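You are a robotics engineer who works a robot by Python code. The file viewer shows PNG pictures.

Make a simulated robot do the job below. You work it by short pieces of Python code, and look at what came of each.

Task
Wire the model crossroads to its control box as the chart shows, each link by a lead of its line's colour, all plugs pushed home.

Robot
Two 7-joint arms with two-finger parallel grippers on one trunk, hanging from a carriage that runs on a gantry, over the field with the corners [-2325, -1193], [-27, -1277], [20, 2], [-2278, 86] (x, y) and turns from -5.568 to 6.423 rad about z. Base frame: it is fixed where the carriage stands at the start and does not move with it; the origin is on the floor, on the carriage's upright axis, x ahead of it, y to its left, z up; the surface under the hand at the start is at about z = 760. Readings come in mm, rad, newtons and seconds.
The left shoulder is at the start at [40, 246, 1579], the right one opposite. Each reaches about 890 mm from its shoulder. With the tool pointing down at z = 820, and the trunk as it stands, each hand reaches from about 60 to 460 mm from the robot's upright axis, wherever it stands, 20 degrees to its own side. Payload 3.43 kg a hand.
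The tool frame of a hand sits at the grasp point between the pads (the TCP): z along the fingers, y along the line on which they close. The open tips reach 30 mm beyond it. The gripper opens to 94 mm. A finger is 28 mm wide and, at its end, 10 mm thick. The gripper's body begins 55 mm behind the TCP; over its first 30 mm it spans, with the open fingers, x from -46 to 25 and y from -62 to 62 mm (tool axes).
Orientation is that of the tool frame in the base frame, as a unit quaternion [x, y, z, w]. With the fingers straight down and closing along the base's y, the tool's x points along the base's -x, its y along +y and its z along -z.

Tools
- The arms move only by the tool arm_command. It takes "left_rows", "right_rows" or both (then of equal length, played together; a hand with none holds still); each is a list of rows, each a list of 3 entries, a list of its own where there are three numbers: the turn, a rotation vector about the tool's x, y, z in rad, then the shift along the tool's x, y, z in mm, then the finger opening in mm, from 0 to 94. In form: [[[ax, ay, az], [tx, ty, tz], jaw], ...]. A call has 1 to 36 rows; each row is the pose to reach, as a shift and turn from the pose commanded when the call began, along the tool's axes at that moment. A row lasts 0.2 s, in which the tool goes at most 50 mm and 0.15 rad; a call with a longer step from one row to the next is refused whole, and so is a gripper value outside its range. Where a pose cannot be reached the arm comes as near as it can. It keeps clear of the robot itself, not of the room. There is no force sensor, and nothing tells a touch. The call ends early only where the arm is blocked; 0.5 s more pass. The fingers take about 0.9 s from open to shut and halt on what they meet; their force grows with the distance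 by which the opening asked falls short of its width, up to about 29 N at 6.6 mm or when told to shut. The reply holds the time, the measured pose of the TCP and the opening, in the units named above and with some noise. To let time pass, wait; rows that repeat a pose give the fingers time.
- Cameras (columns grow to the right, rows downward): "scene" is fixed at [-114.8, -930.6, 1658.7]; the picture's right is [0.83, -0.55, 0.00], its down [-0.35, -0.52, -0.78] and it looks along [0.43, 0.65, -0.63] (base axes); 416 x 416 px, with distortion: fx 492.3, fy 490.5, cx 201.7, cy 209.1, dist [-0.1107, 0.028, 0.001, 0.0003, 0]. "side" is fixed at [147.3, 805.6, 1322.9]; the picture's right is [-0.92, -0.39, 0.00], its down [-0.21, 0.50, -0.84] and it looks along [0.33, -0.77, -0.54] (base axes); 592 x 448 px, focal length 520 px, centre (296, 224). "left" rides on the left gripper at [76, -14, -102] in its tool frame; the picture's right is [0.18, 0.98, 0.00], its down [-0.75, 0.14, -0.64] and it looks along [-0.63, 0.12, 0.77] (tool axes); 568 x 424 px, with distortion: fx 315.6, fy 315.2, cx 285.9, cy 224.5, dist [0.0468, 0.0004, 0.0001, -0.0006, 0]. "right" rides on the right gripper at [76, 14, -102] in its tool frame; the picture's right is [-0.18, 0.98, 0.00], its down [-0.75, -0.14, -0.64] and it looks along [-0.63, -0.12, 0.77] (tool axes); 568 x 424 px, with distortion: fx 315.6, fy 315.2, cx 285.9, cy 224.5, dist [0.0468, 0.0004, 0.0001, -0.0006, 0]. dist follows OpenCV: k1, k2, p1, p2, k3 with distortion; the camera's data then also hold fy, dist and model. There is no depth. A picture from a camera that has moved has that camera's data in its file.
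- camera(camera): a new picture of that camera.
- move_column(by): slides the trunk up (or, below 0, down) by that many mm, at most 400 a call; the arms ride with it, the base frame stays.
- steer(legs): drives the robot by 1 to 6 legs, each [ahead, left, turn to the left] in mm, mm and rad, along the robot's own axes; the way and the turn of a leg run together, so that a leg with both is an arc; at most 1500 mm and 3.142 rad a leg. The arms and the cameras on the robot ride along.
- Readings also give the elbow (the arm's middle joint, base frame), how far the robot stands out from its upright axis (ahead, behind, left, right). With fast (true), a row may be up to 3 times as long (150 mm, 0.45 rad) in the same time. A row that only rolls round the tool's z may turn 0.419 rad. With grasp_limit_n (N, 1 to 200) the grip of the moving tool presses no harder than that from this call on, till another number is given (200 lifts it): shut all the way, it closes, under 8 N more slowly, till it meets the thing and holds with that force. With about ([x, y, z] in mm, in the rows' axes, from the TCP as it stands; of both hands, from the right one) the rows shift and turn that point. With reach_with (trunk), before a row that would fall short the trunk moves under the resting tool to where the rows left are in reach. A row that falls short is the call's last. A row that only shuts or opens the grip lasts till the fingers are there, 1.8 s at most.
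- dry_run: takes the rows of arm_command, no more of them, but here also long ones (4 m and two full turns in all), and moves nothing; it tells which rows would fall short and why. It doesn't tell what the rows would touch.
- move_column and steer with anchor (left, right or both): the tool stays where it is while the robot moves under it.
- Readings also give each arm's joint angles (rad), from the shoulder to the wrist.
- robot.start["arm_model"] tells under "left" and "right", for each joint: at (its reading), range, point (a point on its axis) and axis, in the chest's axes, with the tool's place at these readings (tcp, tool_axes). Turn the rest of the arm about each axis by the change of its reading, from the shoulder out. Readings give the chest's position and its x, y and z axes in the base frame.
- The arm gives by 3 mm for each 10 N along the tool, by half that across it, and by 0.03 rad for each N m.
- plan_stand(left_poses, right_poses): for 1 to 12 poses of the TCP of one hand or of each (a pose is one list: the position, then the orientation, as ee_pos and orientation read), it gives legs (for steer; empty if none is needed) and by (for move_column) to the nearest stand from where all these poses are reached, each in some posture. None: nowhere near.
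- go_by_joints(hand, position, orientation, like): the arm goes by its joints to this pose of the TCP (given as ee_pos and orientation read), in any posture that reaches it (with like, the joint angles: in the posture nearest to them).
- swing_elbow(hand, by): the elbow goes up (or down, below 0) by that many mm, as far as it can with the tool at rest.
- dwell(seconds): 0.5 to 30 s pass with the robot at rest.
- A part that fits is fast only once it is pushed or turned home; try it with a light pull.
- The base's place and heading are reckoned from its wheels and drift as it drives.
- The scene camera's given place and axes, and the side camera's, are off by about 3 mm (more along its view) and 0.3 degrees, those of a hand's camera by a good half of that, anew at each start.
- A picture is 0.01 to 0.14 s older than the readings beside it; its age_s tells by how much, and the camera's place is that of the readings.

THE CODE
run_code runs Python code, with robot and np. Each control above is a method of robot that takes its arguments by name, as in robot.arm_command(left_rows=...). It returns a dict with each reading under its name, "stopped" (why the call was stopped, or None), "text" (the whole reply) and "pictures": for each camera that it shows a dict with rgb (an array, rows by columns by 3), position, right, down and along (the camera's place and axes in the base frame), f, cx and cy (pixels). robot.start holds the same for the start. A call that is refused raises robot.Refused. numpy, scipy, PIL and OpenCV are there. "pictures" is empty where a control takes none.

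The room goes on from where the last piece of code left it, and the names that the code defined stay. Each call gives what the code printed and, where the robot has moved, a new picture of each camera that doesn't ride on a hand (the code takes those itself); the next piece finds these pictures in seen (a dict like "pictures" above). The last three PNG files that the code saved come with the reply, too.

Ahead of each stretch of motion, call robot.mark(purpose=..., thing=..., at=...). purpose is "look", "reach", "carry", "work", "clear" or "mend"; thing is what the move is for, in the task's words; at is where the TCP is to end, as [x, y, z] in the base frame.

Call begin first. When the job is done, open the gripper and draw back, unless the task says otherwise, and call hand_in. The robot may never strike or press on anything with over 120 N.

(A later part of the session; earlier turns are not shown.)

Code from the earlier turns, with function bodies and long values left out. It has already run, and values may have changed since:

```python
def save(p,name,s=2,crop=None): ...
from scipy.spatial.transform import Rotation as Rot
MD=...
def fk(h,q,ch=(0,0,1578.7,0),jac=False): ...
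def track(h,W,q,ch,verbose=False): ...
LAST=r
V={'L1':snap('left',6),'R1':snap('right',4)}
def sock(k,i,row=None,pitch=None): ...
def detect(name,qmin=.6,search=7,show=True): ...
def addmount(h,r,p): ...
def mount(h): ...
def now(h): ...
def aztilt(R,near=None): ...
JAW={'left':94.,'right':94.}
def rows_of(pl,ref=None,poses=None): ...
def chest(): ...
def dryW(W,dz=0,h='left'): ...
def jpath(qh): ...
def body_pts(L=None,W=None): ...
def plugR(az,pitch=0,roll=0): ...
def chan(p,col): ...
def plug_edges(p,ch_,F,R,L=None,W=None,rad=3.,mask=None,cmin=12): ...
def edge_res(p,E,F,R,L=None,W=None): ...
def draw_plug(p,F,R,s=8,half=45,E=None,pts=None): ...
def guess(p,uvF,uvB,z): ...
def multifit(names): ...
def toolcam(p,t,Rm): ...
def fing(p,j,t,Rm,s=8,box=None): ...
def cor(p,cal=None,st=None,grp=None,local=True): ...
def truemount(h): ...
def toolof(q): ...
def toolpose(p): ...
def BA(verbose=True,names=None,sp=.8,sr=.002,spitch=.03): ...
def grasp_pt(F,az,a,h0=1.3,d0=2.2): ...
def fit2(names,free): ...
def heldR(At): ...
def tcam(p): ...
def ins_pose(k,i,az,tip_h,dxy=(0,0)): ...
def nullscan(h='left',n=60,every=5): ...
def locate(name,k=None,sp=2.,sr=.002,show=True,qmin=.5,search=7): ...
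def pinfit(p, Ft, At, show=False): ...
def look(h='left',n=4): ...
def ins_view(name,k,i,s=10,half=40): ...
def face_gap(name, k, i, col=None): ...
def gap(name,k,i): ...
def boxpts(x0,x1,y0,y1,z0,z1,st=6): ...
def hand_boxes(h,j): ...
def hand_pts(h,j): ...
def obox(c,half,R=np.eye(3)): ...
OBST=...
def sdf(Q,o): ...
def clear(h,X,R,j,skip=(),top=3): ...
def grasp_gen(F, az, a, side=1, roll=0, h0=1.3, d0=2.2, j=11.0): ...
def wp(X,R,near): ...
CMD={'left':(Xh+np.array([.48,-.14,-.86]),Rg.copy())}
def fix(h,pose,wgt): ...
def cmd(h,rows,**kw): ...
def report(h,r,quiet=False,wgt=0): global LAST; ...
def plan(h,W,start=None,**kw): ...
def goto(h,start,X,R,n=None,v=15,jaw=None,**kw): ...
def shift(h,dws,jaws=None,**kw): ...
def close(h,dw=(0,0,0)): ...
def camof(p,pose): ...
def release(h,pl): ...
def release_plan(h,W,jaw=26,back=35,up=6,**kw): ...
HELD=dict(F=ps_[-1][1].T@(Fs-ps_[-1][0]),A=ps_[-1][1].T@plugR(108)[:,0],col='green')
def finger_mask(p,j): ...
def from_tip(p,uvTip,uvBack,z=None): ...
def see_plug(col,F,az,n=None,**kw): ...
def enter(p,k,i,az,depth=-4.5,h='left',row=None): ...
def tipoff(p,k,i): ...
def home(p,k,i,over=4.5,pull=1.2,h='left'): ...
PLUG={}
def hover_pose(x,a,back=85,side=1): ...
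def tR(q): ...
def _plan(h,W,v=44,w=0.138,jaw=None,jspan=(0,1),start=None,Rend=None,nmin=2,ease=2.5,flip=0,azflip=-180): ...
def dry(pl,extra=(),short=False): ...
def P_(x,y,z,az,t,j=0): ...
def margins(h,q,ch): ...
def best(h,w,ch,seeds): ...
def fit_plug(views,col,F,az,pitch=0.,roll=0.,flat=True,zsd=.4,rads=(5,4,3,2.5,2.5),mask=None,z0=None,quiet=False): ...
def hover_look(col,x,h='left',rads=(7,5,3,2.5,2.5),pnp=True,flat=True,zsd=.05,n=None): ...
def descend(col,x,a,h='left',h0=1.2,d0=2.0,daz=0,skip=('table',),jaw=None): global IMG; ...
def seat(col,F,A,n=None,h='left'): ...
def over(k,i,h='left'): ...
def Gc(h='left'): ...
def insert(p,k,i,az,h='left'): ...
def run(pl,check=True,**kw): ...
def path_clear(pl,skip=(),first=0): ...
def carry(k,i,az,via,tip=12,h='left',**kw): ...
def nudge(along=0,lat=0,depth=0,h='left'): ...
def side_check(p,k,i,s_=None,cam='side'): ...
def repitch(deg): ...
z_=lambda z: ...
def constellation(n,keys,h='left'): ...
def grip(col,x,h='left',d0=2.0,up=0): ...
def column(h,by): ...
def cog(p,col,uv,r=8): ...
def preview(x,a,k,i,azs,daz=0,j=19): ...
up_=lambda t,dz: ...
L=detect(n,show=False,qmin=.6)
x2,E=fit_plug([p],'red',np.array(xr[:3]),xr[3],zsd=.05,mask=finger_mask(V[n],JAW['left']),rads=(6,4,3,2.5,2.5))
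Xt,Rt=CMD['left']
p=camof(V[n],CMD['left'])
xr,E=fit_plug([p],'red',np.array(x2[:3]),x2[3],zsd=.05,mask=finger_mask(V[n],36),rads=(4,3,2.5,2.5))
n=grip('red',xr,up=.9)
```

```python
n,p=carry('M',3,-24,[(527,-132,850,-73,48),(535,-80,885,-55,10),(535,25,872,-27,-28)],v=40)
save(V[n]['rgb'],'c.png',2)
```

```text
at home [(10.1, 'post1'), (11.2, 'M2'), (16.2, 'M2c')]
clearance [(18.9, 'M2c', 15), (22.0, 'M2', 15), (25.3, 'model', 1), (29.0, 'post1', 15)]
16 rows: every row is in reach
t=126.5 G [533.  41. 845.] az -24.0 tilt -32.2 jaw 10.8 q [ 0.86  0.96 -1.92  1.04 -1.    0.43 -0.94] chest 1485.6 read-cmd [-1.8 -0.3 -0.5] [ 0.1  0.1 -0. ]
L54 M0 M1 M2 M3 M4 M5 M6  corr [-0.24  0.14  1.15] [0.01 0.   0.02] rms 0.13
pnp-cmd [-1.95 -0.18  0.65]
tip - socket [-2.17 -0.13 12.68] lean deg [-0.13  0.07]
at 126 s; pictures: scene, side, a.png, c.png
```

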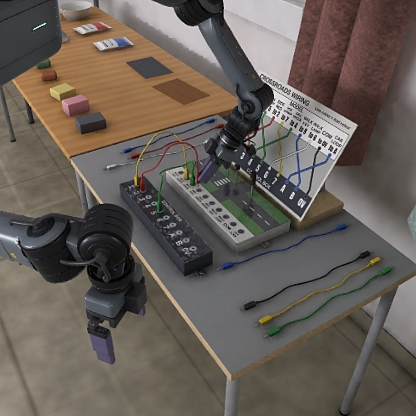

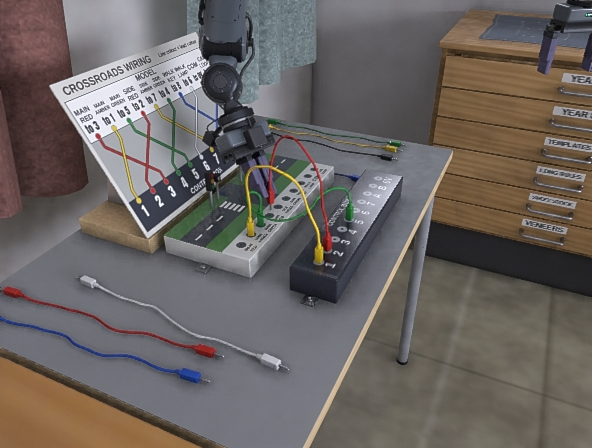

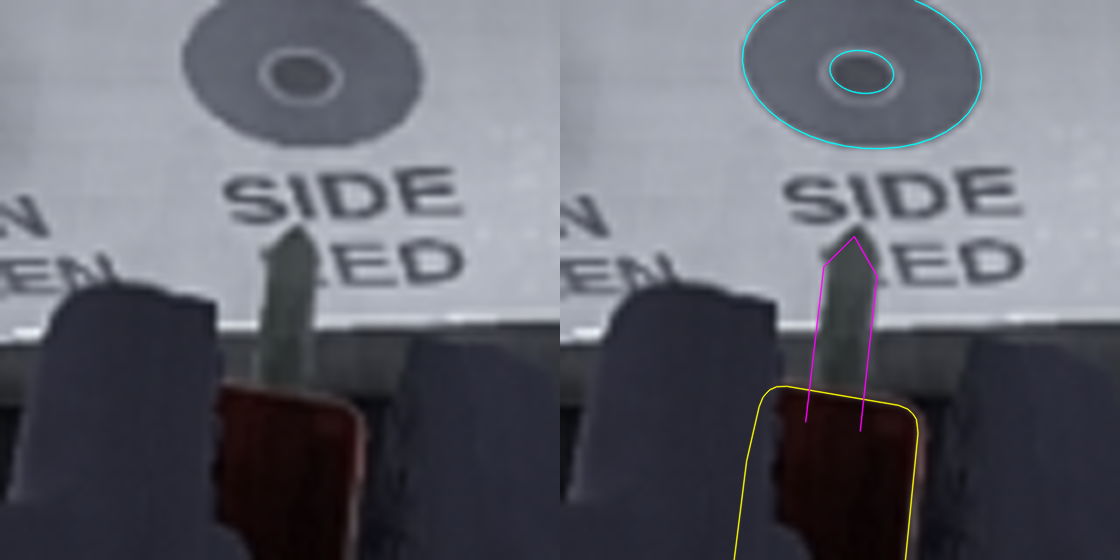

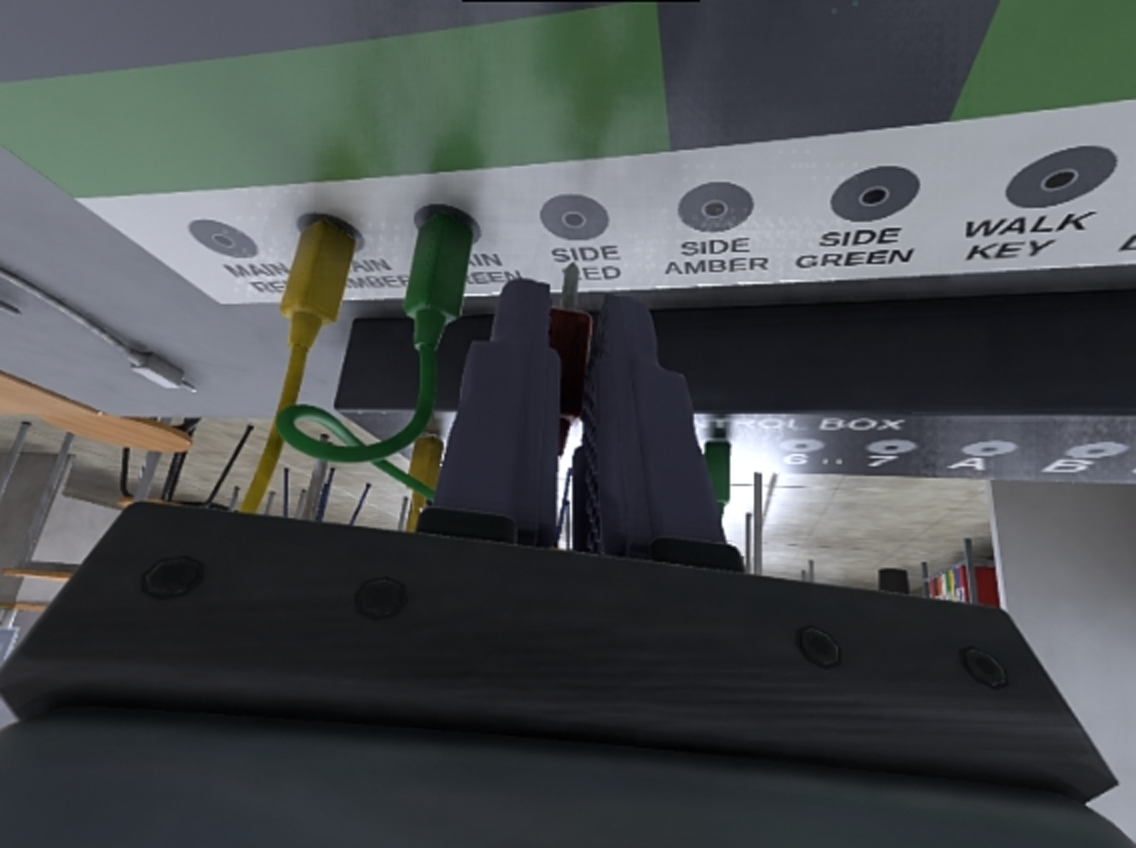

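```python
nudge(.55,.25)
n,p=insert(p,'M',3,-24)
```

```text
t=127.5 G [535.  42. 828.] az -24.0 tilt -32.2 jaw 10.8 q [ 0.83  0.9  -1.93  0.94 -0.98  0.47 -0.96] chest 1485.6 read-cmd [-0.6  0.3 -0.9] [-0.1  0.2  0. ]
L55 M0 M1 M2 M3 M4 M5 M6  corr [ 0.2  -0.29  1.05] [ 0.03 -0.    0.03] rms 0.22
tip - socket [ 0.26 -0.04 -4.61] lean deg [-0.16 -0.06]
t=128.8 G [535.  43. 817.] az -23.7 tilt -33.1 jaw 10.8 q [ 0.8   0.84 -1.96  0.83 -0.97  0.53 -0.98] chest 1485.8 read-cmd [-0.3  0.9  4.1] [0.3 1.  0.2]
L56 M0 M1 M2 M4 M5 M6  corr [ 0.35 -1.15  0.32] [ 0.04 -0.    0.13] rms 0.19
tip - socket [  0.19  -0.06 -16.08] lean deg [-0.95  0.3 ]
profile -1.5:12,8,9 -1.2:12,7,8 -0.9:12,7,8 -0.6:13,6,8 -0.3:15,8,9 0.0:21,12,14 0.3:26,16,17 0.6:25,13,14 0.9:19,7,7 1.2:16,3,3 1.5:17,3,3 1.8:18,3,3
t=129.6 G [535.  41. 817.] az -23.8 tilt -32.2 jaw 10.8 q [ 0.8   0.86 -1.94  0.87 -0.96  0.5  -0.97] chest 1485.4 read-cmd [-0.9 -0.5 -1.4] [0.1 0.2 0.2]
L57 M0 M1 M2 M4 M5 M6  corr [0.31 0.34 0.39] [ 0.01 -0.    0.03] rms 0.16
tip - socket [  0.33  -0.1  -16.05] lean deg [-0.13  0.07]
profile -1.5:12,7,8 -1.2:11,7,8 -0.9:11,6,8 -0.6:11,6,7 -0.3:13,7,8 0.0:18,11,12 0.3:25,16,18 0.6:27,18,19 0.9:23,11,12 1.2:18,5,5 1.5:16,2,3 1.8:17,3,3
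rose under the pull 0.03
at 130 s; pictures: scene, side, a.png
```

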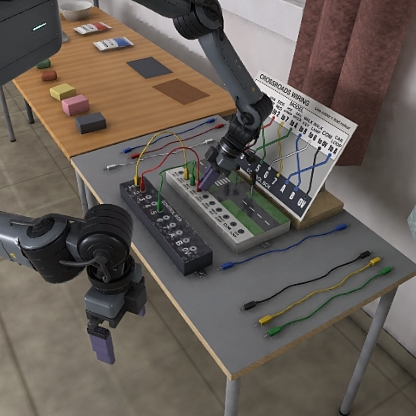

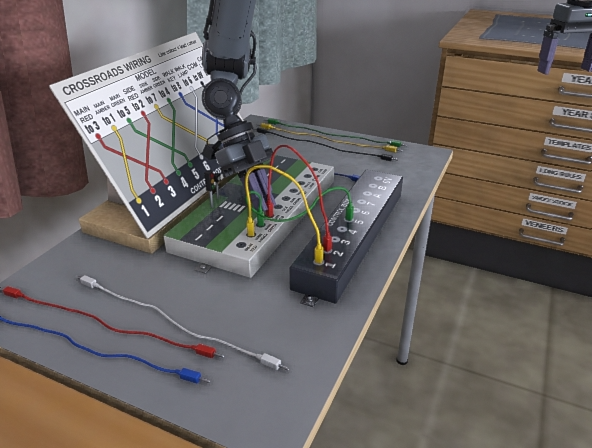

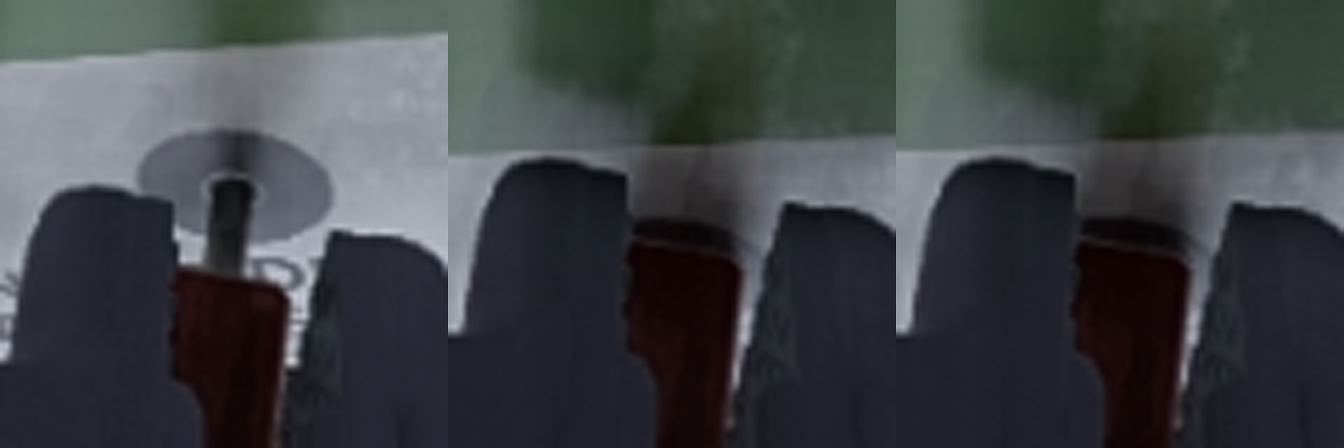

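```python
ch=chest();print(ch, LAST['left_joint angles'])
rng=np.random.default_rng(0)
def seeds_(n=10):
    r=MD['left']['rng'];return [np.array(LAST['left_joint angles'])]+[np.r_[rng.uniform(0,1.2),rng.uniform(.1,1.2),rng.uniform(-2.3,1),rng.uniform(.6,1.8),rng.uniform(-1,1),rng.uniform(-1.2,1.2),rng.uniform(-2.8,2.8)] for _ in range(n)]
def chz(z):
    c=np.array(ch,float).copy();c[2]=z;return c
import time;t0=time.time()
for key,az in (('Rgreenn',177),('Rgreenf',-1)):
  for a in (42,50):
    Xg,Rg=grasp_gen(PLUG[key][:3],az,a);w=wp(Xg,Rg,az)
    for z in (1485,1400,1320,1240):
        m,q=best('left',w,chz(z),seeds_(8));print(key,a,z,'%.2f'%m,margins('left',q,chz(z)).argmin(),q)
print(time.time()-t0)
```

```text
(11.4, -39.8, 1485.4, np.float64(-0.9705897357946403)) [0.803, 0.86, -1.943, 0.867, -0.965, 0.501, -0.97]
Rgreenn 42 1485 -146.68 8 [ 0.05 -0.4  -2.46  0.03 -0.16  2.01 -2.6 ]
Rgreenn 42 1400 -96.13 3 [ 0.93 -0.06 -2.54  0.03  0.03  1.39 -2.37]
Rgreenn 42 1320 -15.33 2 [ 0.91 -0.14 -2.57  0.03 -0.12  1.58 -2.46]
Rgreenn 42 1240 0.25 5 [ 0.93 -0.1   0.69  0.3  -0.79 -1.76  1.54]
Rgreenn 50 1485 -221.47 3 [ 0.95 -0.26 -2.55  0.03 -0.29  1.61  3.  ]
Rgreenn 50 1400 -117.50 3 [ 0.81 -0.08  0.68  0.23 -0.05 -1.59  0.76]
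Rgreenn 50 1320 -40.51 3 [ 1.29  0.2   0.72  0.03 -0.02 -1.2   0.77]
Rgreenn 50 1240 0.22 5 [ 0.96 -0.11  0.71  0.26 -0.25 -1.79  1.04]
Rgreenf 42 1485 -210.53 2 [ 1.64  0.44 -2.57  1.83 -0.53 -0.55  0.79]
Rgreenf 42 1400 -155.50 5 [ 1.2   0.51 -0.49  0.8  -0.17 -1.54 -1.65]
Rgreenf 42 1320 -67.63 3 [ 0.27  0.99 -0.81  2.37  0.04 -1.82 -1.68]
Rgreenf 42 1240 -15.63 3 [ 0.89  0.3  -0.74  0.73  0.02 -1.18 -1.74]
Rgreenf 50 1485 -212.43 3 [ 0.87 -0.21 -1.17  0.03  0.09 -0.45 -1.38]
Rgreenf 50 1400 -129.79 5 [ 0.39  0.65 -1.8   1.61 -0.05 -1.68 -1.08]
Rgreenf 50 1320 -68.38 5 [ 0.51  1.07 -1.02  2.27  0.09 -1.77 -1.55]
Rgreenf 50 1240 -14.75 3 [ 0.9   0.33 -1.05  0.76 -0.01 -1.16 -1.52]
5.591371774673462
at 130 s; pictures: none, as the robot has not moved
```

```python
q0=np.array(LAST['left_joint angles'])
Xg,Rg=grasp_gen(PLUG['Rgreenn'][:3],177,43);wg=wp(Xg,Rg,177);print(np.round(wg,1))
for z in (1200,1240,1280):
  for sg in (1,-1):
    dz=1485-z;A_=177 if sg>0 else -183
    W=[(550,35,870,-24,-30),(540,-20,960,-24+sg*20,-15),(470,-200,1040,(-24+A_)/2,0),(430,-400,wg[2]+dz+60,A_-sg*10,25),(wg[0]+35,wg[1],wg[2]+dz+60,A_,35),(wg[0],wg[1],wg[2]+dz,A_,43)]
    r=track('left',W,q0,chz(1485));print(z,sg,[('%.2f'%a,b) for a,b,c in r],r[-1][2])
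    pl=plan('left',W);dry(pl)
```

```text
[ 402.7 -451.5  777.2  177.    43. ]
1200 1 [('0.46', np.int64(4)), ('0.48', np.int64(4)), ('0.38', np.int64(4)), ('0.00', np.int64(6)), ('0.07', np.int64(4)), ('-2.42', np.int64(6))] [ 1.28 -0.1  -2.47  0.16 -1.12  1.49  3.  ]
33 rows: every row is in reach
1200 -1 [('0.46', np.int64(4)), ('0.38', np.int64(4)), ('0.34', np.int64(4)), ('0.38', np.int64(6)), ('0.14', np.int64(2)), ('0.15', np.int64(2))] [ 1.48  0.16 -2.41  0.77 -0.46  1.22 -2.64]
28 rows: every row is in reach
1240 1 [('0.46', np.int64(4)), ('0.48', np.int64(4)), ('0.38', np.int64(4)), ('0.05', np.int64(6)), ('0.00', np.int64(6)), ('-16.84', np.int64(6))] [ 1.41  0.06 -2.07  0.57 -1.08  1.05  3.  ]
33 rows: every row is in reach
1240 -1 [('0.46', np.int64(4)), ('0.38', np.int64(4)), ('0.34', np.int64(4)), ('0.36', np.int64(6)), ('0.13', np.int64(2)), ('0.11', np.int64(2))] [ 1.36  0.1  -2.46  0.6  -0.37  1.27 -2.61]
28 rows: every row is in reach
1280 1 [('0.46', np.int64(4)), ('0.48', np.int64(4)), ('0.38', np.int64(4)), ('0.13', np.int64(6)), ('-19.01', np.int64(6)), ('-229.58', np.int64(2))] [ 1.43  0.18 -1.87  0.8  -1.07  0.8   2.99]
33 rows: every row is in reach
1280 -1 [('0.46', np.int64(4)), ('0.38', np.int64(4)), ('0.34', np.int64(4)), ('0.32', np.int64(6)), ('0.09', np.int64(2)), ('0.01', np.int64(2))] [ 1.16  0.01 -2.56  0.26 -0.07  1.41 -2.39]
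28 rows: every row is in reach
at 130 s; pictures: scene, side
```

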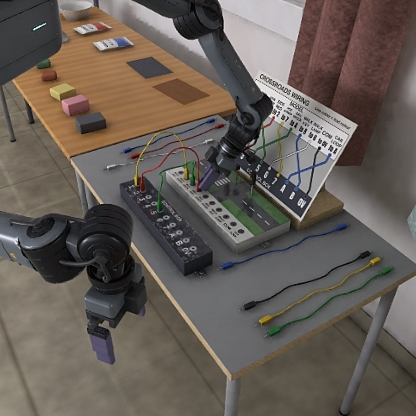

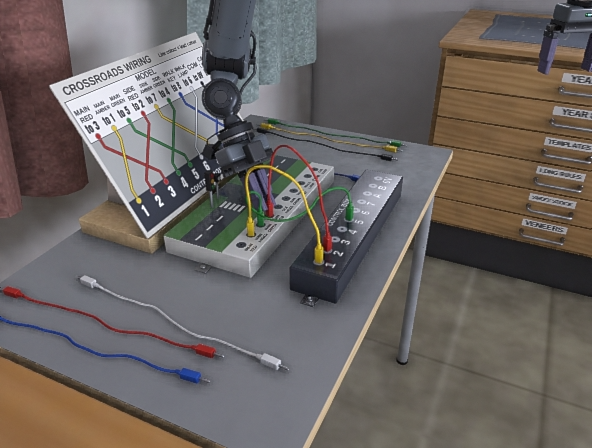

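```python
xg=PLUG['Rgreenn'].copy()
out=preview(xg,43,'B',3,(140,150,160,170,180))
H0=dict(HELD);Xg,Rg=grasp_gen(xg[:3],xg[3],43);HELD.update(F=Rg.T@(xg[:3]-Xg),A=Rg.T@plugR(xg[3])[:,0])
Xi,Ri,wi=ins_pose('B',3,155,-20);HELD.update(H0);print(np.round(wi))
for z in (1220,1260):
  for sg in (1,-1):
    dz=1485-z;A_=177 if sg>0 else -183;o=0 if sg>0 else -360
    W=[(550,35,870,-24,-30),(540,-20,960,-24+sg*20,-15),(470,-200,1040,(-24+A_)/2,0),(430,-400,wg[2]+dz+60,A_-sg*10,25),(wg[0]+35,wg[1],wg[2]+dz+60,A_,35),(wg[0],wg[1],wg[2]+dz,A_,43),
       (470,-440,1100,A_-5,-10),(540,-330,1120,165+o,-40),(560,-140,1095,150+o,-45),(470,-50,1020,150+o,-47),(wi[0],wi[1],wi[2]+30,155+o,wi[4]),(wi[0],wi[1],wi[2],155+o,wi[4])]
    r=track('left',W,q0,chz(1485));print(z,sg,[('%.2f/%d'%(a,b)) for a,b,c in r],r[-1][2])
    pl=plan('left',W);dry(pl)
```

```text
insert az 140 [(12.8, 'B4'), (16.7, 'B4c'), (23.8, 'B1')]
 insert az 150 [(11.7, 'B4'), (15.2, 'B4c'), (30.8, 'B1')]
 insert az 160 [(11.0, 'B4'), (14.6, 'B4c'), (36.2, 'B1')]
 insert az 170 [(11.0, 'B4'), (14.6, 'B4c'), (40.8, 'B1')]
 insert az 180 [(11.4, 'B4'), (13.5, 'B4c'), (45.0, 'B1')]
[365.  58. 825. 155. -47.]
1220 1 ['0.46/4', '0.48/4', '0.38/4', '0.03/6', '0.04/6', '-28.29/6', '-27.89/3', '-41.47/4', '0.12/4', '0.13/4', '0.15/4', '0.42/0'] [-0.73  0.52 -0.75  1.55  1.03 -0.26  0.86]
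58 rows: every row is in reach
1220 -1 ['0.46/4', '0.38/4', '0.34/4', '0.37/6', '0.15/2', '0.13/2', '0.16/2', '0.22/4', '-18.56/2', '-50.66/2', '0.15/5', '0.09/2'] [ 0.55  0.44 -2.47  1.53 -1.16 -1.74 -2.18]
53 rows: every row is in reach
1260 1 ['0.46/4', '0.48/4', '0.38/4', '0.10/6', '0.00/6', '-60.11/6', '-50.94/6', '-144.37/3', '-265.96/3', '-290.64/2', '-284.94/2', '-138.68/3'] [-0.14 -0.11  0.89  0.03  1.47  2.01  1.49]
58 rows: every row is in reach
1260 -1 ['0.46/4', '0.38/4', '0.34/4', '0.35/2', '0.11/2', '0.06/2', '0.09/2', '0.20/4', '-18.56/2', '-50.66/2', '0.15/5', '0.09/2'] [ 0.55  0.44 -2.47  1.53 -1.16 -1.74 -2.18]
53 rows: every row is in reach
at 130 s; pictures: scene, side
```

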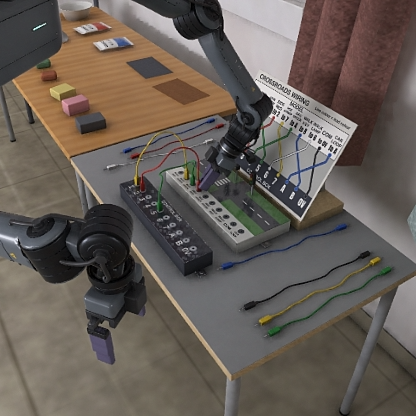

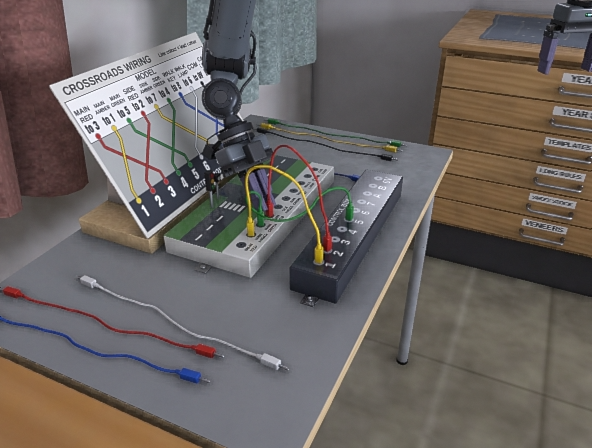

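```python
Xg,Rg=grasp_gen(xg[:3],-183,43);wg=wp(Xg,Rg,-183)
m,qg=best('left',wg,chz(1230),[np.array([1.36,0.1,-2.46,0.6,-0.37,1.27,-2.61])]);print(m,qg)
for zc in (1485,1550):
  for azl,tl in ((-195,-45),(-195,-25),(-205,-25),(-190,-10)):
    W=[(wg[0],wg[1],wg[2]+zc-1230,-183,43),(480,-440,1130,-185,0),(540,-330,1140,-190,tl),(555,-150,1110,azl,tl),(470,-50,1020,azl,(tl-47)/2),(365,56,855,-197,-47),(365,56,820,-197,-47)]
    r=track('left',W,qg,chz(zc));print(zc,azl,tl,[('%.2f/%d'%(a,b)) for a,b,c in r],r[3][2],r[-1][2])
```

```text
0.1168093536514827 [ 1.4   0.12 -2.45  0.65 -0.38  1.25 -2.62]
1485 -195 -45 ['0.12/2', '0.15/2', '0.13/4', '0.02/4', '-22.00/2', '0.18/6', '0.21/2'] [ 1.75  0.76 -2.48  2.26 -1.45 -1.01 -2.29] [ 0.53  0.49 -2.36  1.53 -1.07 -1.7  -2.28]
1485 -195 -25 ['0.12/2', '0.15/2', '0.23/6', '0.03/6', '0.09/6', '0.21/5', '0.20/2'] [ 1.82  1.13 -2.29  2.22 -1.18 -0.63 -2.97] [ 0.53  0.49 -2.36  1.54 -1.05 -1.7  -2.3 ]
1485 -205 -25 ['0.12/2', '0.15/2', '0.23/6', '-17.38/2', '-13.53/2', '0.00/2', '0.20/2'] [ 2.01  0.99 -2.57  2.26 -1.04 -0.63 -3.  ] [ 0.53  0.49 -2.36  1.54 -1.05 -1.7  -2.3 ]
1485 -190 -10 ['0.12/2', '0.15/2', '0.14/6', '0.00/6', '0.04/6', '0.20/5', '0.21/2'] [ 2.09  1.05 -2.56  2.1  -1.01 -0.21 -3.  ] [ 0.53  0.49 -2.35  1.53 -1.08 -1.7  -2.27]
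1550 -195 -45 ['0.12/2', '0.14/2', '0.13/4', '0.08/4', '0.01/4', '0.09/2', '-1.21/2'] [ 1.45  0.86 -2.29  2.1  -1.31 -1.18 -2.56] [ 0.51  0.31 -2.57  1.27 -0.69 -1.49 -2.46]
1550 -195 -25 ['0.12/2', '0.14/2', '0.21/6', '0.00/6', '0.00/2', '0.00/2', '-1.21/2'] [ 1.8   0.97 -2.54  2.1  -0.88 -0.68 -3.  ] [ 0.51  0.31 -2.57  1.27 -0.69 -1.49 -2.46]
1550 -205 -25 ['0.12/2', '0.14/2', '0.21/6', '-23.09/2', '-60.86/2', '-18.45/2', '-1.21/2'] [ 1.8   0.89 -2.57  2.12 -0.91 -0.71 -3.  ] [ 0.51  0.31 -2.57  1.27 -0.69 -1.49 -2.46]
1550 -190 -10 ['0.12/2', '0.14/2', '0.12/6', '-4.29/6', '0.00/6', '-1.88/2', '-1.21/2'] [ 1.88  0.97 -2.57  2.   -0.86 -0.29 -3.  ] [ 0.51  0.31 -2.57  1.27 -0.69 -1.49 -2.46]
at 130 s; pictures: none, as the robot has not moved
```

```python
dz=1485-1235
def Wpick(A_,sg,a=43):
    return [(550,35,870,-24,-30),(540,-20,960,-24+sg*20,-15),(470,-200,1040,(-24+A_)/2,0),(430,-400,wg[2]+dz+60,A_-sg*10,25),(wg[0]+35,wg[1],wg[2]+dz+60,A_,a-8),(wg[0],wg[1],wg[2]+dz,A_,a)]
for A_,a in ((177,43),(190,43),(205,43),(177,55)):
    print('+',A_,a,end=' ');dry(plan('left',Wpick(A_,1,a)))
for A_,a in ((-183,43),(-200,43),(-215,43),(-183,55)):
    print('-',A_,a,end=' ');dry(plan('left',Wpick(A_,-1,a)))
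for azl in (-195,-210,-225):
    W=Wpick(-183,-1)+[(480,-440,1130,-185,0),(540,-330,1140,-190,-30),(555,-150,1110,azl,-35),(470,-50,1020,azl,-42),(365,56,855,azl,-47),(365,56,820,azl,-47)]
    print('- on',azl,end=' ');dry(plan('left',W))
```

```text
+ 177 43 33 rows: every row is in reach
+ 190 43 35 rows: every row is in reach
+ 205 43 37 rows: every row is in reach
+ 177 55 35 rows: short: row 34, 35 (row 34: the arm is stretched; short by 9.0 mm and 0.017 rad; the last pose is in reach with the trunk moved by -150.0 mm)
- -183 43 28 rows: every row is in reach
- -200 43 30 rows: short: row 27, 28, 29, 30 (row 27: joint 3, 7 at its end (1 is at the shoulder); short by 11.0 mm and 0.052 rad; the last pose is in reach with the trunk moved by -50.0 mm)
- -215 43 32 rows: short: row 29, 30, 31, 32 (row 29: joint 3 at its end (1 is at the shoulder); short by 26.0 mm and 0.14 rad; the last pose is in reach with the trunk moved by -100.0 mm)
- -183 55 30 rows: short: row 29, 30 (row 29: the arm is stretched; short by 6.0 mm and 0.0 rad; the last pose is in reach with the trunk moved by -150.0 mm)
- on -195 52 rows: short: row 31, 32, 33, 34, 35, 36 (row 31: joint 3, 5 at its end (1 is at the shoulder); short by 33.0 mm and 0.035 rad; another posture of the arm reaches the last pose)
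- on -210 52 rows: every row is in reach
- on -225 53 rows: short: row 27 (row 27: joint 5, 7 at its end (1 is at the shoulder); short by 1.0 mm and 0.052 rad; another posture of the arm reaches the last pose)
at 130 s; pictures: scene, side
```

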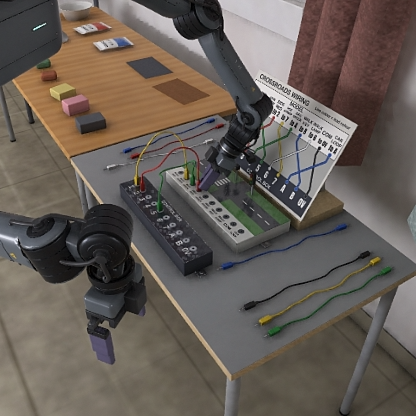

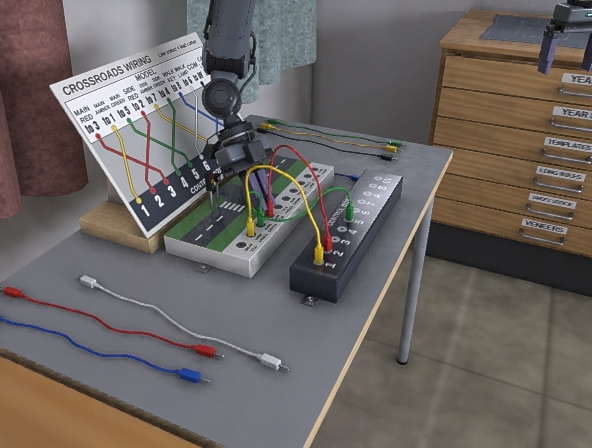

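```python
def setjaw(pl,k,j):
    pl['poses']=[(X,R,j if i>=k else j0) for i,(X,R,j0) in enumerate(pl['poses'])];return pl
DZ=260
Xh,Rh=hover_pose(xg,35,back=65);wh=wp(Xh+[0,0,DZ],Rh,177);print(np.round(wh))
pl=release_plan('left',[(556,28,895,-20,-28),(545,-40,975,5,-14),(480,-220,1060,85,2),(wh[0]+5,wh[1]+45,wh[2],165,25),wh],jaw=19,back=24,up=22,Rend=Rh)
setjaw(pl,10,24);path_clear(pl,skip=('M3','model'))
Xg,Rg=grasp_gen(xg[:3],xg[3],43)
ok=dry(pl,[(Xg+[0,0,DZ],Rg,0)])
if ok:
    robot.mark(purpose='clear',thing='red plug in SIDE RED',at=[float(a) for a in pl['poses'][5][0]])
    r=cmd('left',[[[0,0,0],[0,0,0],19.]])
    robot.mark(purpose='reach',thing='green lead, first plug',at=[float(a) for a in Xh])
    r=run(pl,check=False);print(r['left_elbow'] if 'left_elbow' in r else [k for k in r])
```

```text
[ 440. -454. 1102.  177.   35.]
clearance [(11.5, 'M2', 0), (14.4, 'post1', 0), (14.7, 'M2c', 0), (64.9, 'chart', 2)]
31 rows: every row is in reach
t=137.1 G [ 442. -452. 1102.] az 177.1 tilt 35.2 jaw 23.7 q [ 1.47  0.04 -2.28  0.45 -1.23  1.18  2.98] chest 1484.8 read-cmd [1.6 1.2 0.2] [0.1 0.2 0.2]
[419.7, -215.1, 1427.3]
at 137 s; pictures: scene, side
```

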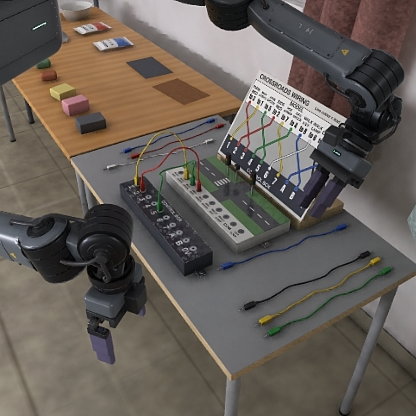

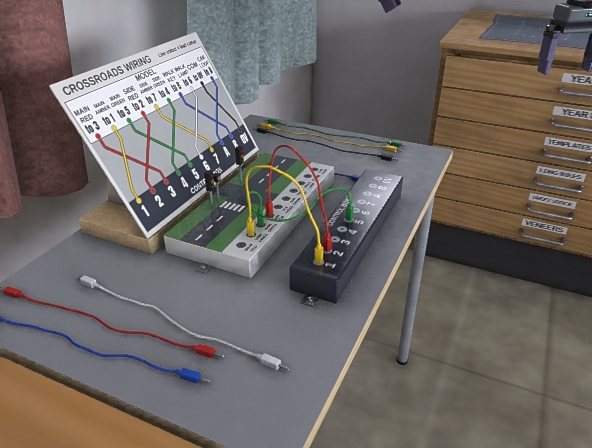

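```python
print({k:v for k,v in LAST.items() if k not in('text','pictures')})
wg=wp(Xg,Rg,177)
W=[(wg[0],wg[1],wg[2]+DZ,177,43)];dry(plan('left',W,v=15))
W+=[(470,-440,1120,172,5),(540,-330,1135,165,-30),(555,-150,1105,155,-38),(470,-50,1020,155,-44),(365,56,855,158,-47),(365,56,820,158,-47)];dry(plan('left',W))
nullscan()
```

```text
{'stopped': None, 'clock': 137.1, 'left_ee_pos': [452.6, -452.4, 1121.1], 'left_orientation': [0.024, 0.953, 0.008, -0.303], 'left_grip_width': 23.7, 'left_joint angles': [1.466, 0.045, -2.276, 0.447, -1.225, 1.18, 2.976], 'left_elbow': [419.7, -215.1, 1427.3], 'right_ee_pos': [50.3, -441.6, 1027.1], 'right_orientation': [0.467, 0.884, 0.0, 0.0], 'right_grip_width': 93.9, 'right_joint angles': [-0.197, -0.152, 0.047, 2.042, -0.492, -1.869, 0.396], 'right_elbow': [-145.1, -156.1, 1150.7], "left joints allow a turn about the tool's z of": [6.283, -0.175], 'trunk travel left (down, up)': [-637.0, 144.0], 'robot x, y, heading': [11.8, -38.7, -0.972], 'stands out': [715.0, 94.0, 319.0, 311.0], 'chest position': [13.1, -41.3, 1484.8], 'chest axes': [[0.5648, -0.8252, 0.0], [0.8252, 0.5648, 0.0001], [-0.0001, 0.0, 1.0]], 'bad': False}
8 rows: short: row 5, 6, 7, 8 (row 5: joint 3, 7 at its end (1 is at the shoulder); short by 8.0 mm and 0.017 rad; another posture of the arm reaches the last pose)
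28 rows: short: row 3, 6, 7, 8, 9, 10, 11, 12, 13, 14, 15, 16, 17, 18, 19, 20, 21, 22, 23, 24, 25, 26, 27, 28 (row 3: joint 3, 7 at its end (1 is at the shoulder); short by 32.0 mm and 0.052 rad; another posture of the arm reaches the last pose)
1 [ 1.47  0.06 -2.26  0.48 -1.2   1.16  3.  ] [ 426.1  -214.47 1432.35] 0.00/6
-1 [ 1.45  0.02 -2.31  0.39 -1.26  1.22  2.94] [ 412.83 -221.09 1423.13] 0.07/6
-1 [ 1.36 -0.1  -2.57  0.15 -1.3   1.49  2.86] [ 378.53 -230.75 1390.23] 0.00/2
at 137 s; pictures: scene, side
```

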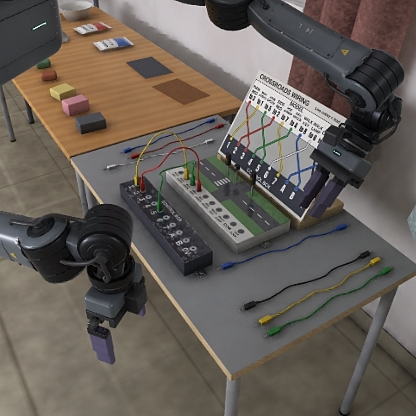

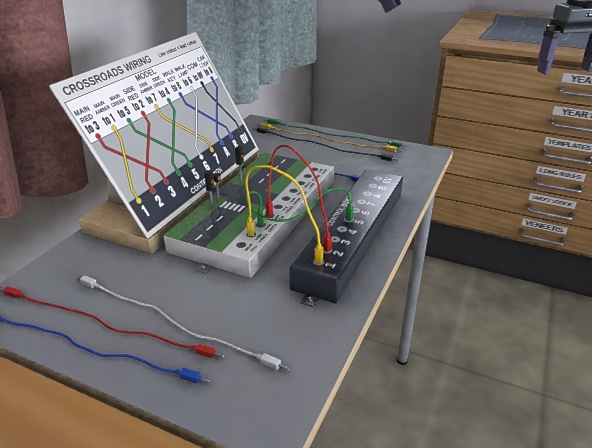

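```python
for D in (260,300,330):
  for az,a in ((177,43),(170,43),(170,48)):
    X_,R_=grasp_gen(xg[:3],az,a);w_=wp(X_,R_,177)
    print(D,az,a,end=' ');dry(plan('left',[(w_[0],w_[1],w_[2]+D,az,a)],v=15))
qn=np.array(LAST['left_joint angles'])
for D in (260,300,330):
    m,q=best('left',(wg[0],wg[1],wg[2]+D,177,43),chest(),[np.array([0.93,-0.1,0.69,0.3,-0.79,-1.76,1.54]),np.array([0.6,0.2,-.3,0.8,0,-1.76,1.54])]);print(D,m,q,fk('left',q,chest())[2][3])
```

```text
260 177 43 8 rows: short: row 5, 6, 7, 8 (row 5: joint 3, 7 at its end (1 is at the shoulder); short by 8.0 mm and 0.017 rad; another posture of the arm reaches the last pose)
260 170 43 8 rows: short: row 5, 6, 7, 8 (row 5: joint 3, 7 at its end (1 is at the shoulder); short by 15.0 mm and 0.035 rad; another posture of the arm reaches the last pose)
260 170 48 8 rows: short: row 4, 5, 6, 7, 8 (row 4: joint 3, 7 at its end (1 is at the shoulder); short by 13.0 mm and 0.035 rad; another posture of the arm reaches the last pose)
300 177 43 6 rows: every row is in reach
300 170 43 6 rows: short: row 5, 6 (row 5: joint 3, 7 at its end (1 is at the shoulder); short by 7.0 mm and 0.035 rad; another posture of the arm reaches the last pose)
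300 170 48 6 rows: short: row 4, 5, 6 (row 4: joint 3, 7 at its end (1 is at the shoulder); short by 12.0 mm and 0.07 rad; another posture of the arm reaches the last pose)
330 177 43 5 rows: every row is in reach
330 170 43 5 rows: every row is in reach
330 170 48 5 rows: short: row 4, 5 (row 4: joint 3, 7 at its end (1 is at the shoulder); short by 8.0 mm and 0.07 rad; another posture of the arm reaches the last pose)
260 0.20690235465451248 [ 0.97 -0.07  0.73  0.24 -0.93 -1.78  1.67] [ 400.55 -179.34 1311.45]
300 0.12577309597516043 [ 1.04 -0.05  0.86  0.16 -1.19 -1.88  1.96] [ 415.35 -181.84 1330.46]
330 0.0 [ 1.12 -0.    0.89  0.03 -1.32 -1.89  2.12] [ 434.34 -180.8  1353.4 ]
at 137 s; pictures: scene, side
```

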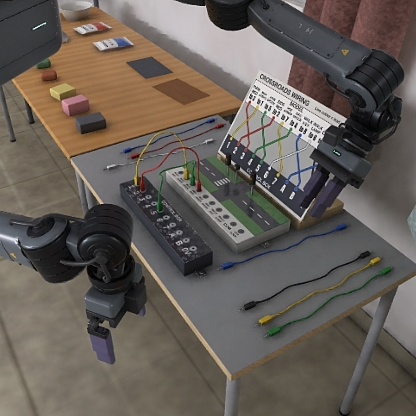

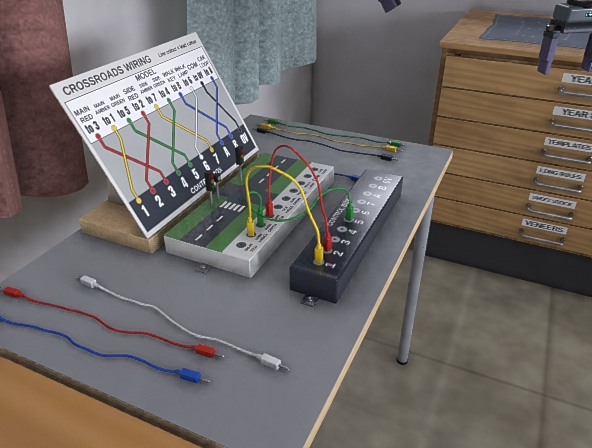

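```python
for D in (315,330):
 for mid in ([(460,-440,1125,178,10),(520,-330,1135,172,-25)],[(440,-420,1125,185,10),(500,-300,1135,180,-20)],[(480,-440,1125,177,0),(550,-330,1135,165,-30)]):
  W=[(wg[0],wg[1],wg[2]+D,177,43)]+mid+[(555,-150,1105,160,-36),(470,-50,1020,158,-44),(365,56,855,158,-47),(365,56,820,158,-47)];print(D,end=' ');dry(plan('left',W,v=40))
r=track('left',W,qn,chest(),verbose=True)
```

```text
315 28 rows: short: row 6, 7, 8, 9, 10, 11, 12, 13, 14, 15, 16, 17, 18, 19, 20, 21, 22, 23, 24, 25, 26, 27, 28 (row 6: joint 5, 7 at its end (1 is at the shoulder); short by 14.0 mm and 0.157 rad; another posture of the arm reaches the last pose)
315 27 rows: short: row 4, 5, 6, 7, 8, 9, 10, 11, 12, 13, 14, 15, 16, 17, 18, 19, 20, 21, 22, 23, 24, 25, 26, 27 (row 4: joint 5, 7 at its end (1 is at the shoulder); short by 3.0 mm and 0.035 rad; another posture of the arm reaches the last pose)
315 29 rows: short: row 6, 7, 8, 9, 10, 11, 12, 13, 14, 15, 16, 17, 18, 19, 20, 21, 22, 23, 24, 25, 26, 27, 28, 29 (row 6: joint 5, 7 at its end (1 is at the shoulder); short by 10.0 mm and 0.105 rad; another posture of the arm reaches the last pose)
330 28 rows: short: row 5, 6, 7, 8, 9, 10, 11, 12, 13, 14, 15, 16, 17, 18, 19, 20, 21, 22, 23, 24, 25, 26, 27, 28 (row 5: joint 5, 7 at its end (1 is at the shoulder); short by 3.0 mm and 0.052 rad; another posture of the arm reaches the last pose)
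330 27 rows: short: row 4, 5, 6, 7, 8, 9, 10, 11, 12, 13, 14, 15, 16, 17, 18, 19, 20, 21, 22, 23, 24, 25, 26, 27 (row 4: joint 5, 7 at its end (1 is at the shoulder); short by 4.0 mm and 0.052 rad; another posture of the arm reaches the last pose)
330 29 rows: short: row 6, 7, 8, 9, 10, 11, 12, 13, 14, 15, 16, 17, 18, 19, 20, 21, 22, 23, 24, 25, 26, 27, 28, 29 (row 6: joint 5, 7 at its end (1 is at the shoulder); short by 11.0 mm and 0.14 rad; another posture of the arm reaches the last pose)
[ 402.69 -451.54 1107.19  177.     43.  ] 0.07 6 [ 1.43  0.02 -2.24  0.43 -1.28  1.27  2.93]
[ 480. -440. 1125.  177.    0.] -27.01 4 [ 1.44  0.27 -1.59  0.87 -1.47 -0.    3.  ]
[ 550. -330. 1135.  165.  -30.] -41.24 4 [ 1.08  0.81 -1.21  1.77 -1.47 -0.82  3.  ]
[ 555. -150. 1105.  160.  -36.] -32.69 4 [ 0.39  1.18 -0.73  2.26 -1.47 -1.1   3.  ]
[ 470.  -50. 1020.  158.  -44.] -12.50 2 [ 1.35  1.03 -2.57  2.33 -0.49 -1.56  3.  ]
[365.  56. 855. 158. -47.] -32.57 2 [ 0.68  0.57 -2.57  1.77 -0.03 -1.75  3.  ]
[365.  56. 820. 158. -47.] -29.55 2 [ 0.62  0.52 -2.57  1.63  0.02 -1.67  3.  ]
at 137 s; pictures: scene, side
```

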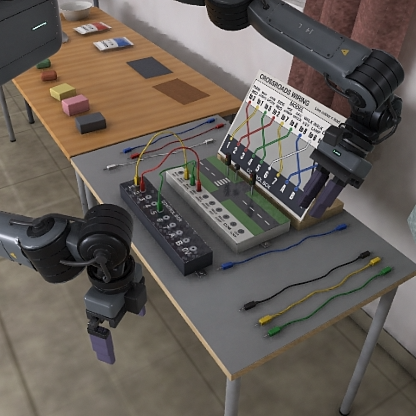

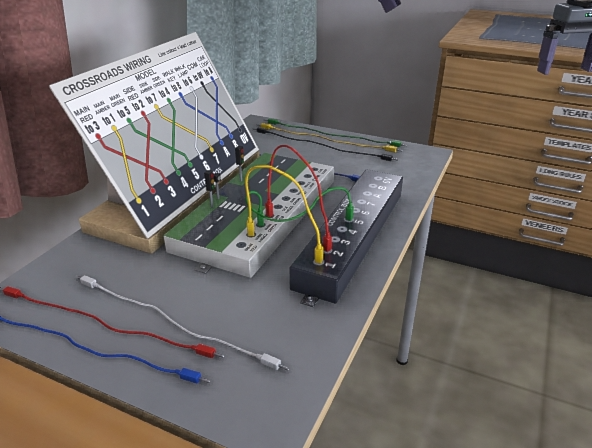

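```python
seedsIn=[np.array([0.93,-0.1,0.69,0.3,-0.79,-1.76,1.54]),np.array([0.6,0.2,-.3,0.8,0,-1.76,1.54]),np.array([0.9,0.0,1.5,0.5,-1.2,-1.0,1.2]),np.array([0.9,0.0,2.3,0.5,-1.2,1.0,1.2]),np.array([0.9,0.2,-1,0.5,1.2,-1.2,0])]
for zc in (1260,1225,1190):
    for s_ in seedsIn:
        m,q=best('left',wg,chz(zc),[s_]);print(zc,'%.2f/%d'%(m,margins('left',q,chz(zc)).argmin()),q)
m,qg=best('left',wg,chz(1225),seedsIn[:1])
for zc in (1485,1540):
    W=[(wg[0],wg[1],wg[2]+zc-1225,177,43),(470,-440,1120,172,5),(540,-330,1135,165,-30),(555,-150,1105,155,-38),(470,-50,1020,155,-44),(365,56,855,158,-47),(365,56,820,158,-47)]
    r=track('left',W,qg,chz(zc),verbose=True)
```

```text
1260 0.26/3 [ 0.92 -0.11  0.64  0.3  -0.52 -1.71  1.28]
1260 0.26/5 [ 0.9  -0.13  0.64  0.36 -0.47 -1.75  1.23]
1260 0.26/5 [ 0.9  -0.13  0.64  0.36 -0.47 -1.74  1.24]
1260 -165.80/7 [ 1.09 -0.36  2.57  0.03 -1.47  2.01  2.77]
1260 0.27/5 [ 0.9  -0.12  0.64  0.34 -0.49 -1.74  1.25]
1225 0.19/5 [ 0.95 -0.1   0.75  0.31 -0.87 -1.82  1.62]
1225 0.19/5 [ 0.95 -0.1   0.75  0.31 -0.87 -1.82  1.62]
1225 0.20/5 [ 0.95 -0.1   0.75  0.3  -0.87 -1.81  1.62]
1225 -161.81/7 [ 1.13 -0.39  2.57  0.03 -1.44  2.01  3.  ]
1225 0.10/3 [ 1.1  -0.17  0.47  0.14  0.89 -1.7   0.05]
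1190 0.14/5 [ 1.03 -0.06  0.84  0.19 -1.13 -1.87  1.89]
1190 -8.77/5 [ 0.81 -0.28  0.52  0.8  -0.   -2.01  0.88]
1190 0.13/3 [ 1.04 -0.05  0.82  0.16 -1.13 -1.84  1.89]
1190 -151.36/7 [ 1.16 -0.38  2.57  0.03 -1.47  2.01  2.8 ]
1190 0.00/3 [ 1.2  -0.17  0.46  0.03  1.1  -1.71 -0.12]
[ 402.69 -451.54 1037.19  177.     43.  ] 0.22 3 [ 0.96 -0.08  0.73  0.26 -0.89 -1.78  1.64]
[ 470. -440. 1120.  172.    5.] -9.88 4 [ 0.6  -0.14 -0.03  1.34 -0.08 -2.    1.01]
[ 540. -330. 1135.  165.  -30.] 0.02 5 [ 0.28  0.36 -0.35  1.92 -0.08 -1.79  1.11]
[ 555. -150. 1105.  155.  -38.] 0.19 3 [-0.4   0.44  0.21  2.32 -0.53 -1.37  1.2 ]
[ 470.  -50. 1020.  155.  -44.] 0.10 4 [-0.36  1.08 -1.04  2.28  1.36 -0.93  0.62]
[365.  56. 855. 158. -47.] 0.14 4 [-0.8   0.52 -0.69  1.69  1.07 -0.3   0.79]
[365.  56. 820. 158. -47.] 0.42 0 [-0.74  0.47 -0.69  1.54  1.02 -0.25  0.85]
[ 402.69 -451.54 1092.19  177.     43.  ] 0.22 3 [ 0.96 -0.08  0.73  0.26 -0.89 -1.78  1.64]
[ 470. -440. 1120.  172.    5.] 0.00 4 [ 0.75 -0.22  0.42  0.95 -1.29 -1.97  1.95]
[ 540. -330. 1135.  165.  -30.] 0.00 5 [ 0.28  0.23 -0.14  1.75 -1.04 -1.71  1.85]
[ 555. -150. 1105.  155.  -38.] 0.32 3 [-0.26  1.08 -0.32  2.2  -0.45 -1.2   1.88]
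[ 470.  -50. 1020.  155.  -44.] 0.19 4 [-0.16  1.07 -1.29  2.09  1.27 -0.93  0.86]
[365.  56. 855. 158. -47.] 0.19 4 [-0.67  0.46 -0.76  1.43  1.04 -0.26  0.92]
[365.  56. 820. 158. -47.] 0.50 4 [-0.62  0.37 -0.7   1.26  0.96 -0.17  0.96]
at 137 s; pictures: none, as the robot has not moved
```

```python
Xs=[toolpose(now('left')) for _ in range(12)];print(np.mean([x[0] for x in Xs],0)-CMD['left'][0],np.std([x[0] for x in Xs],0))
print(now('left').keys())
for D in (225,240):
    print(best('left',(wh[0],wh[1],wh[2]-260+D,177,35),chest(),seedsIn[:1]))
```

```text
[1.54 1.14 0.21] [0. 0. 0.]
dict_keys(['position', 'right', 'down', 'along', 'f', 'cx', 'cy', 'fy', 'dist', 'model', 'age_s', 'rgb', 'cam', 'stand'])
(np.float64(0.20787613491492585), array([ 1.03, -0.04,  0.68,  0.24, -1.12, -1.8 ,  1.87]))
(np.float64(0.14305900890726722), array([ 1.07, -0.02,  0.69,  0.18, -1.2 , -1.8 ,  1.96]))
at 137 s; pictures: none, as the robot has not moved
```

```python
def by_joints(h,X,R,like):
    Xr=np.array(LAST[h+'_ee_pos'],float);Rr=Rot.from_quat(LAST[h+'_orientation']).as_matrix();Xn,Rn=toolpose(now(h))
    Xt=Xr+Rr@Rn.T@(X-Xn);Rt=Rr@Rn.T@R
    r=robot.go_by_joints(hand=h,position=[float(a) for a in Xt],orientation=[float(a) for a in Rot.from_matrix(Rt).as_quat()],like=[float(a) for a in like])
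    print(r['text'][:300]);CMD[h]=(X,R);report(h,r,wgt=.25);return r
robot.mark(purpose='reach',thing='green lead, first plug',at=[float(a) for a in Xh])
try:
    r=by_joints('left',Xh+[0,0,225],Rh,[1.03,-0.04,0.68,0.24,-1.12,-1.8,1.87])
except robot.Refused as e:print('refused',e)
```

```text
clock: 142.5
left_ee_pos: [450.7, -453.7, 1085.8]
left_orientation: [0.024, 0.953, 0.007, -0.303]
left_grip_width: 23.7
left_joint angles: [1.049, -0.023, 0.661, 0.206, -1.129, -1.775, 1.885]
left_elbow: [418.2, -181.5, 1336.3]
right_ee_pos: [50.3, -441.6, 1027.1]
right_orientation: [0.467, 0.884, 0
t=142.5 G [ 439. -456. 1068.] az 177.2 tilt 35.3 jaw 23.7 q [ 1.05 -0.02  0.66  0.21 -1.13 -1.77  1.89] chest 1484.8 read-cmd [-0.8 -2.2  0.8] [-0.2  0.3  0.3]
at 142 s; pictures: scene, side
```

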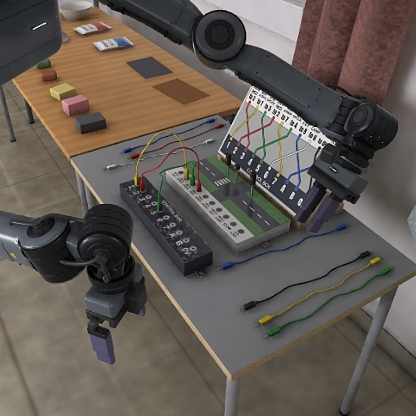

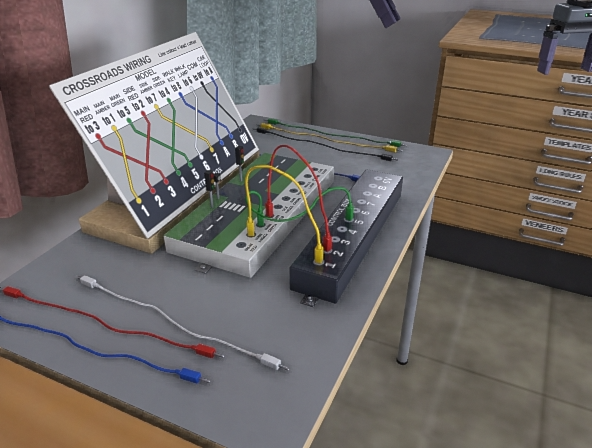

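```python
D=225
dry(plan('left',[(wg[0],wg[1],wg[2]+D,177,43)],v=15))
for zc in (1485,1550):
  e=1485-zc
  for mid in ([(470,-430,1090,172,0),(540,-330,1130,165,-35)],[(480,-420,1060,172,-15),(545,-330,1125,165,-42)]):
    W=[(wg[0],wg[1],wg[2]+D,177,43)]+[(a,b,c+e,d,f) for a,b,c,d,f in mid+[(555,-150,1100,155,-42),(470,-50,1020,155,-45),(365,56,855,158,-47),(365,56,820,158,-47)]];print(zc,end=' ');dry(plan('left',W,v=40))
n=look();save(V[n]['rgb'],'c.png',2)
```

```text
8 rows: every row is in reach
1485 30 rows: every row is in reach
1485 31 rows: every row is in reach
1550 30 rows: every row is in reach
1550 31 rows: every row is in reach
at 142 s; pictures: scene, side, c.png
```

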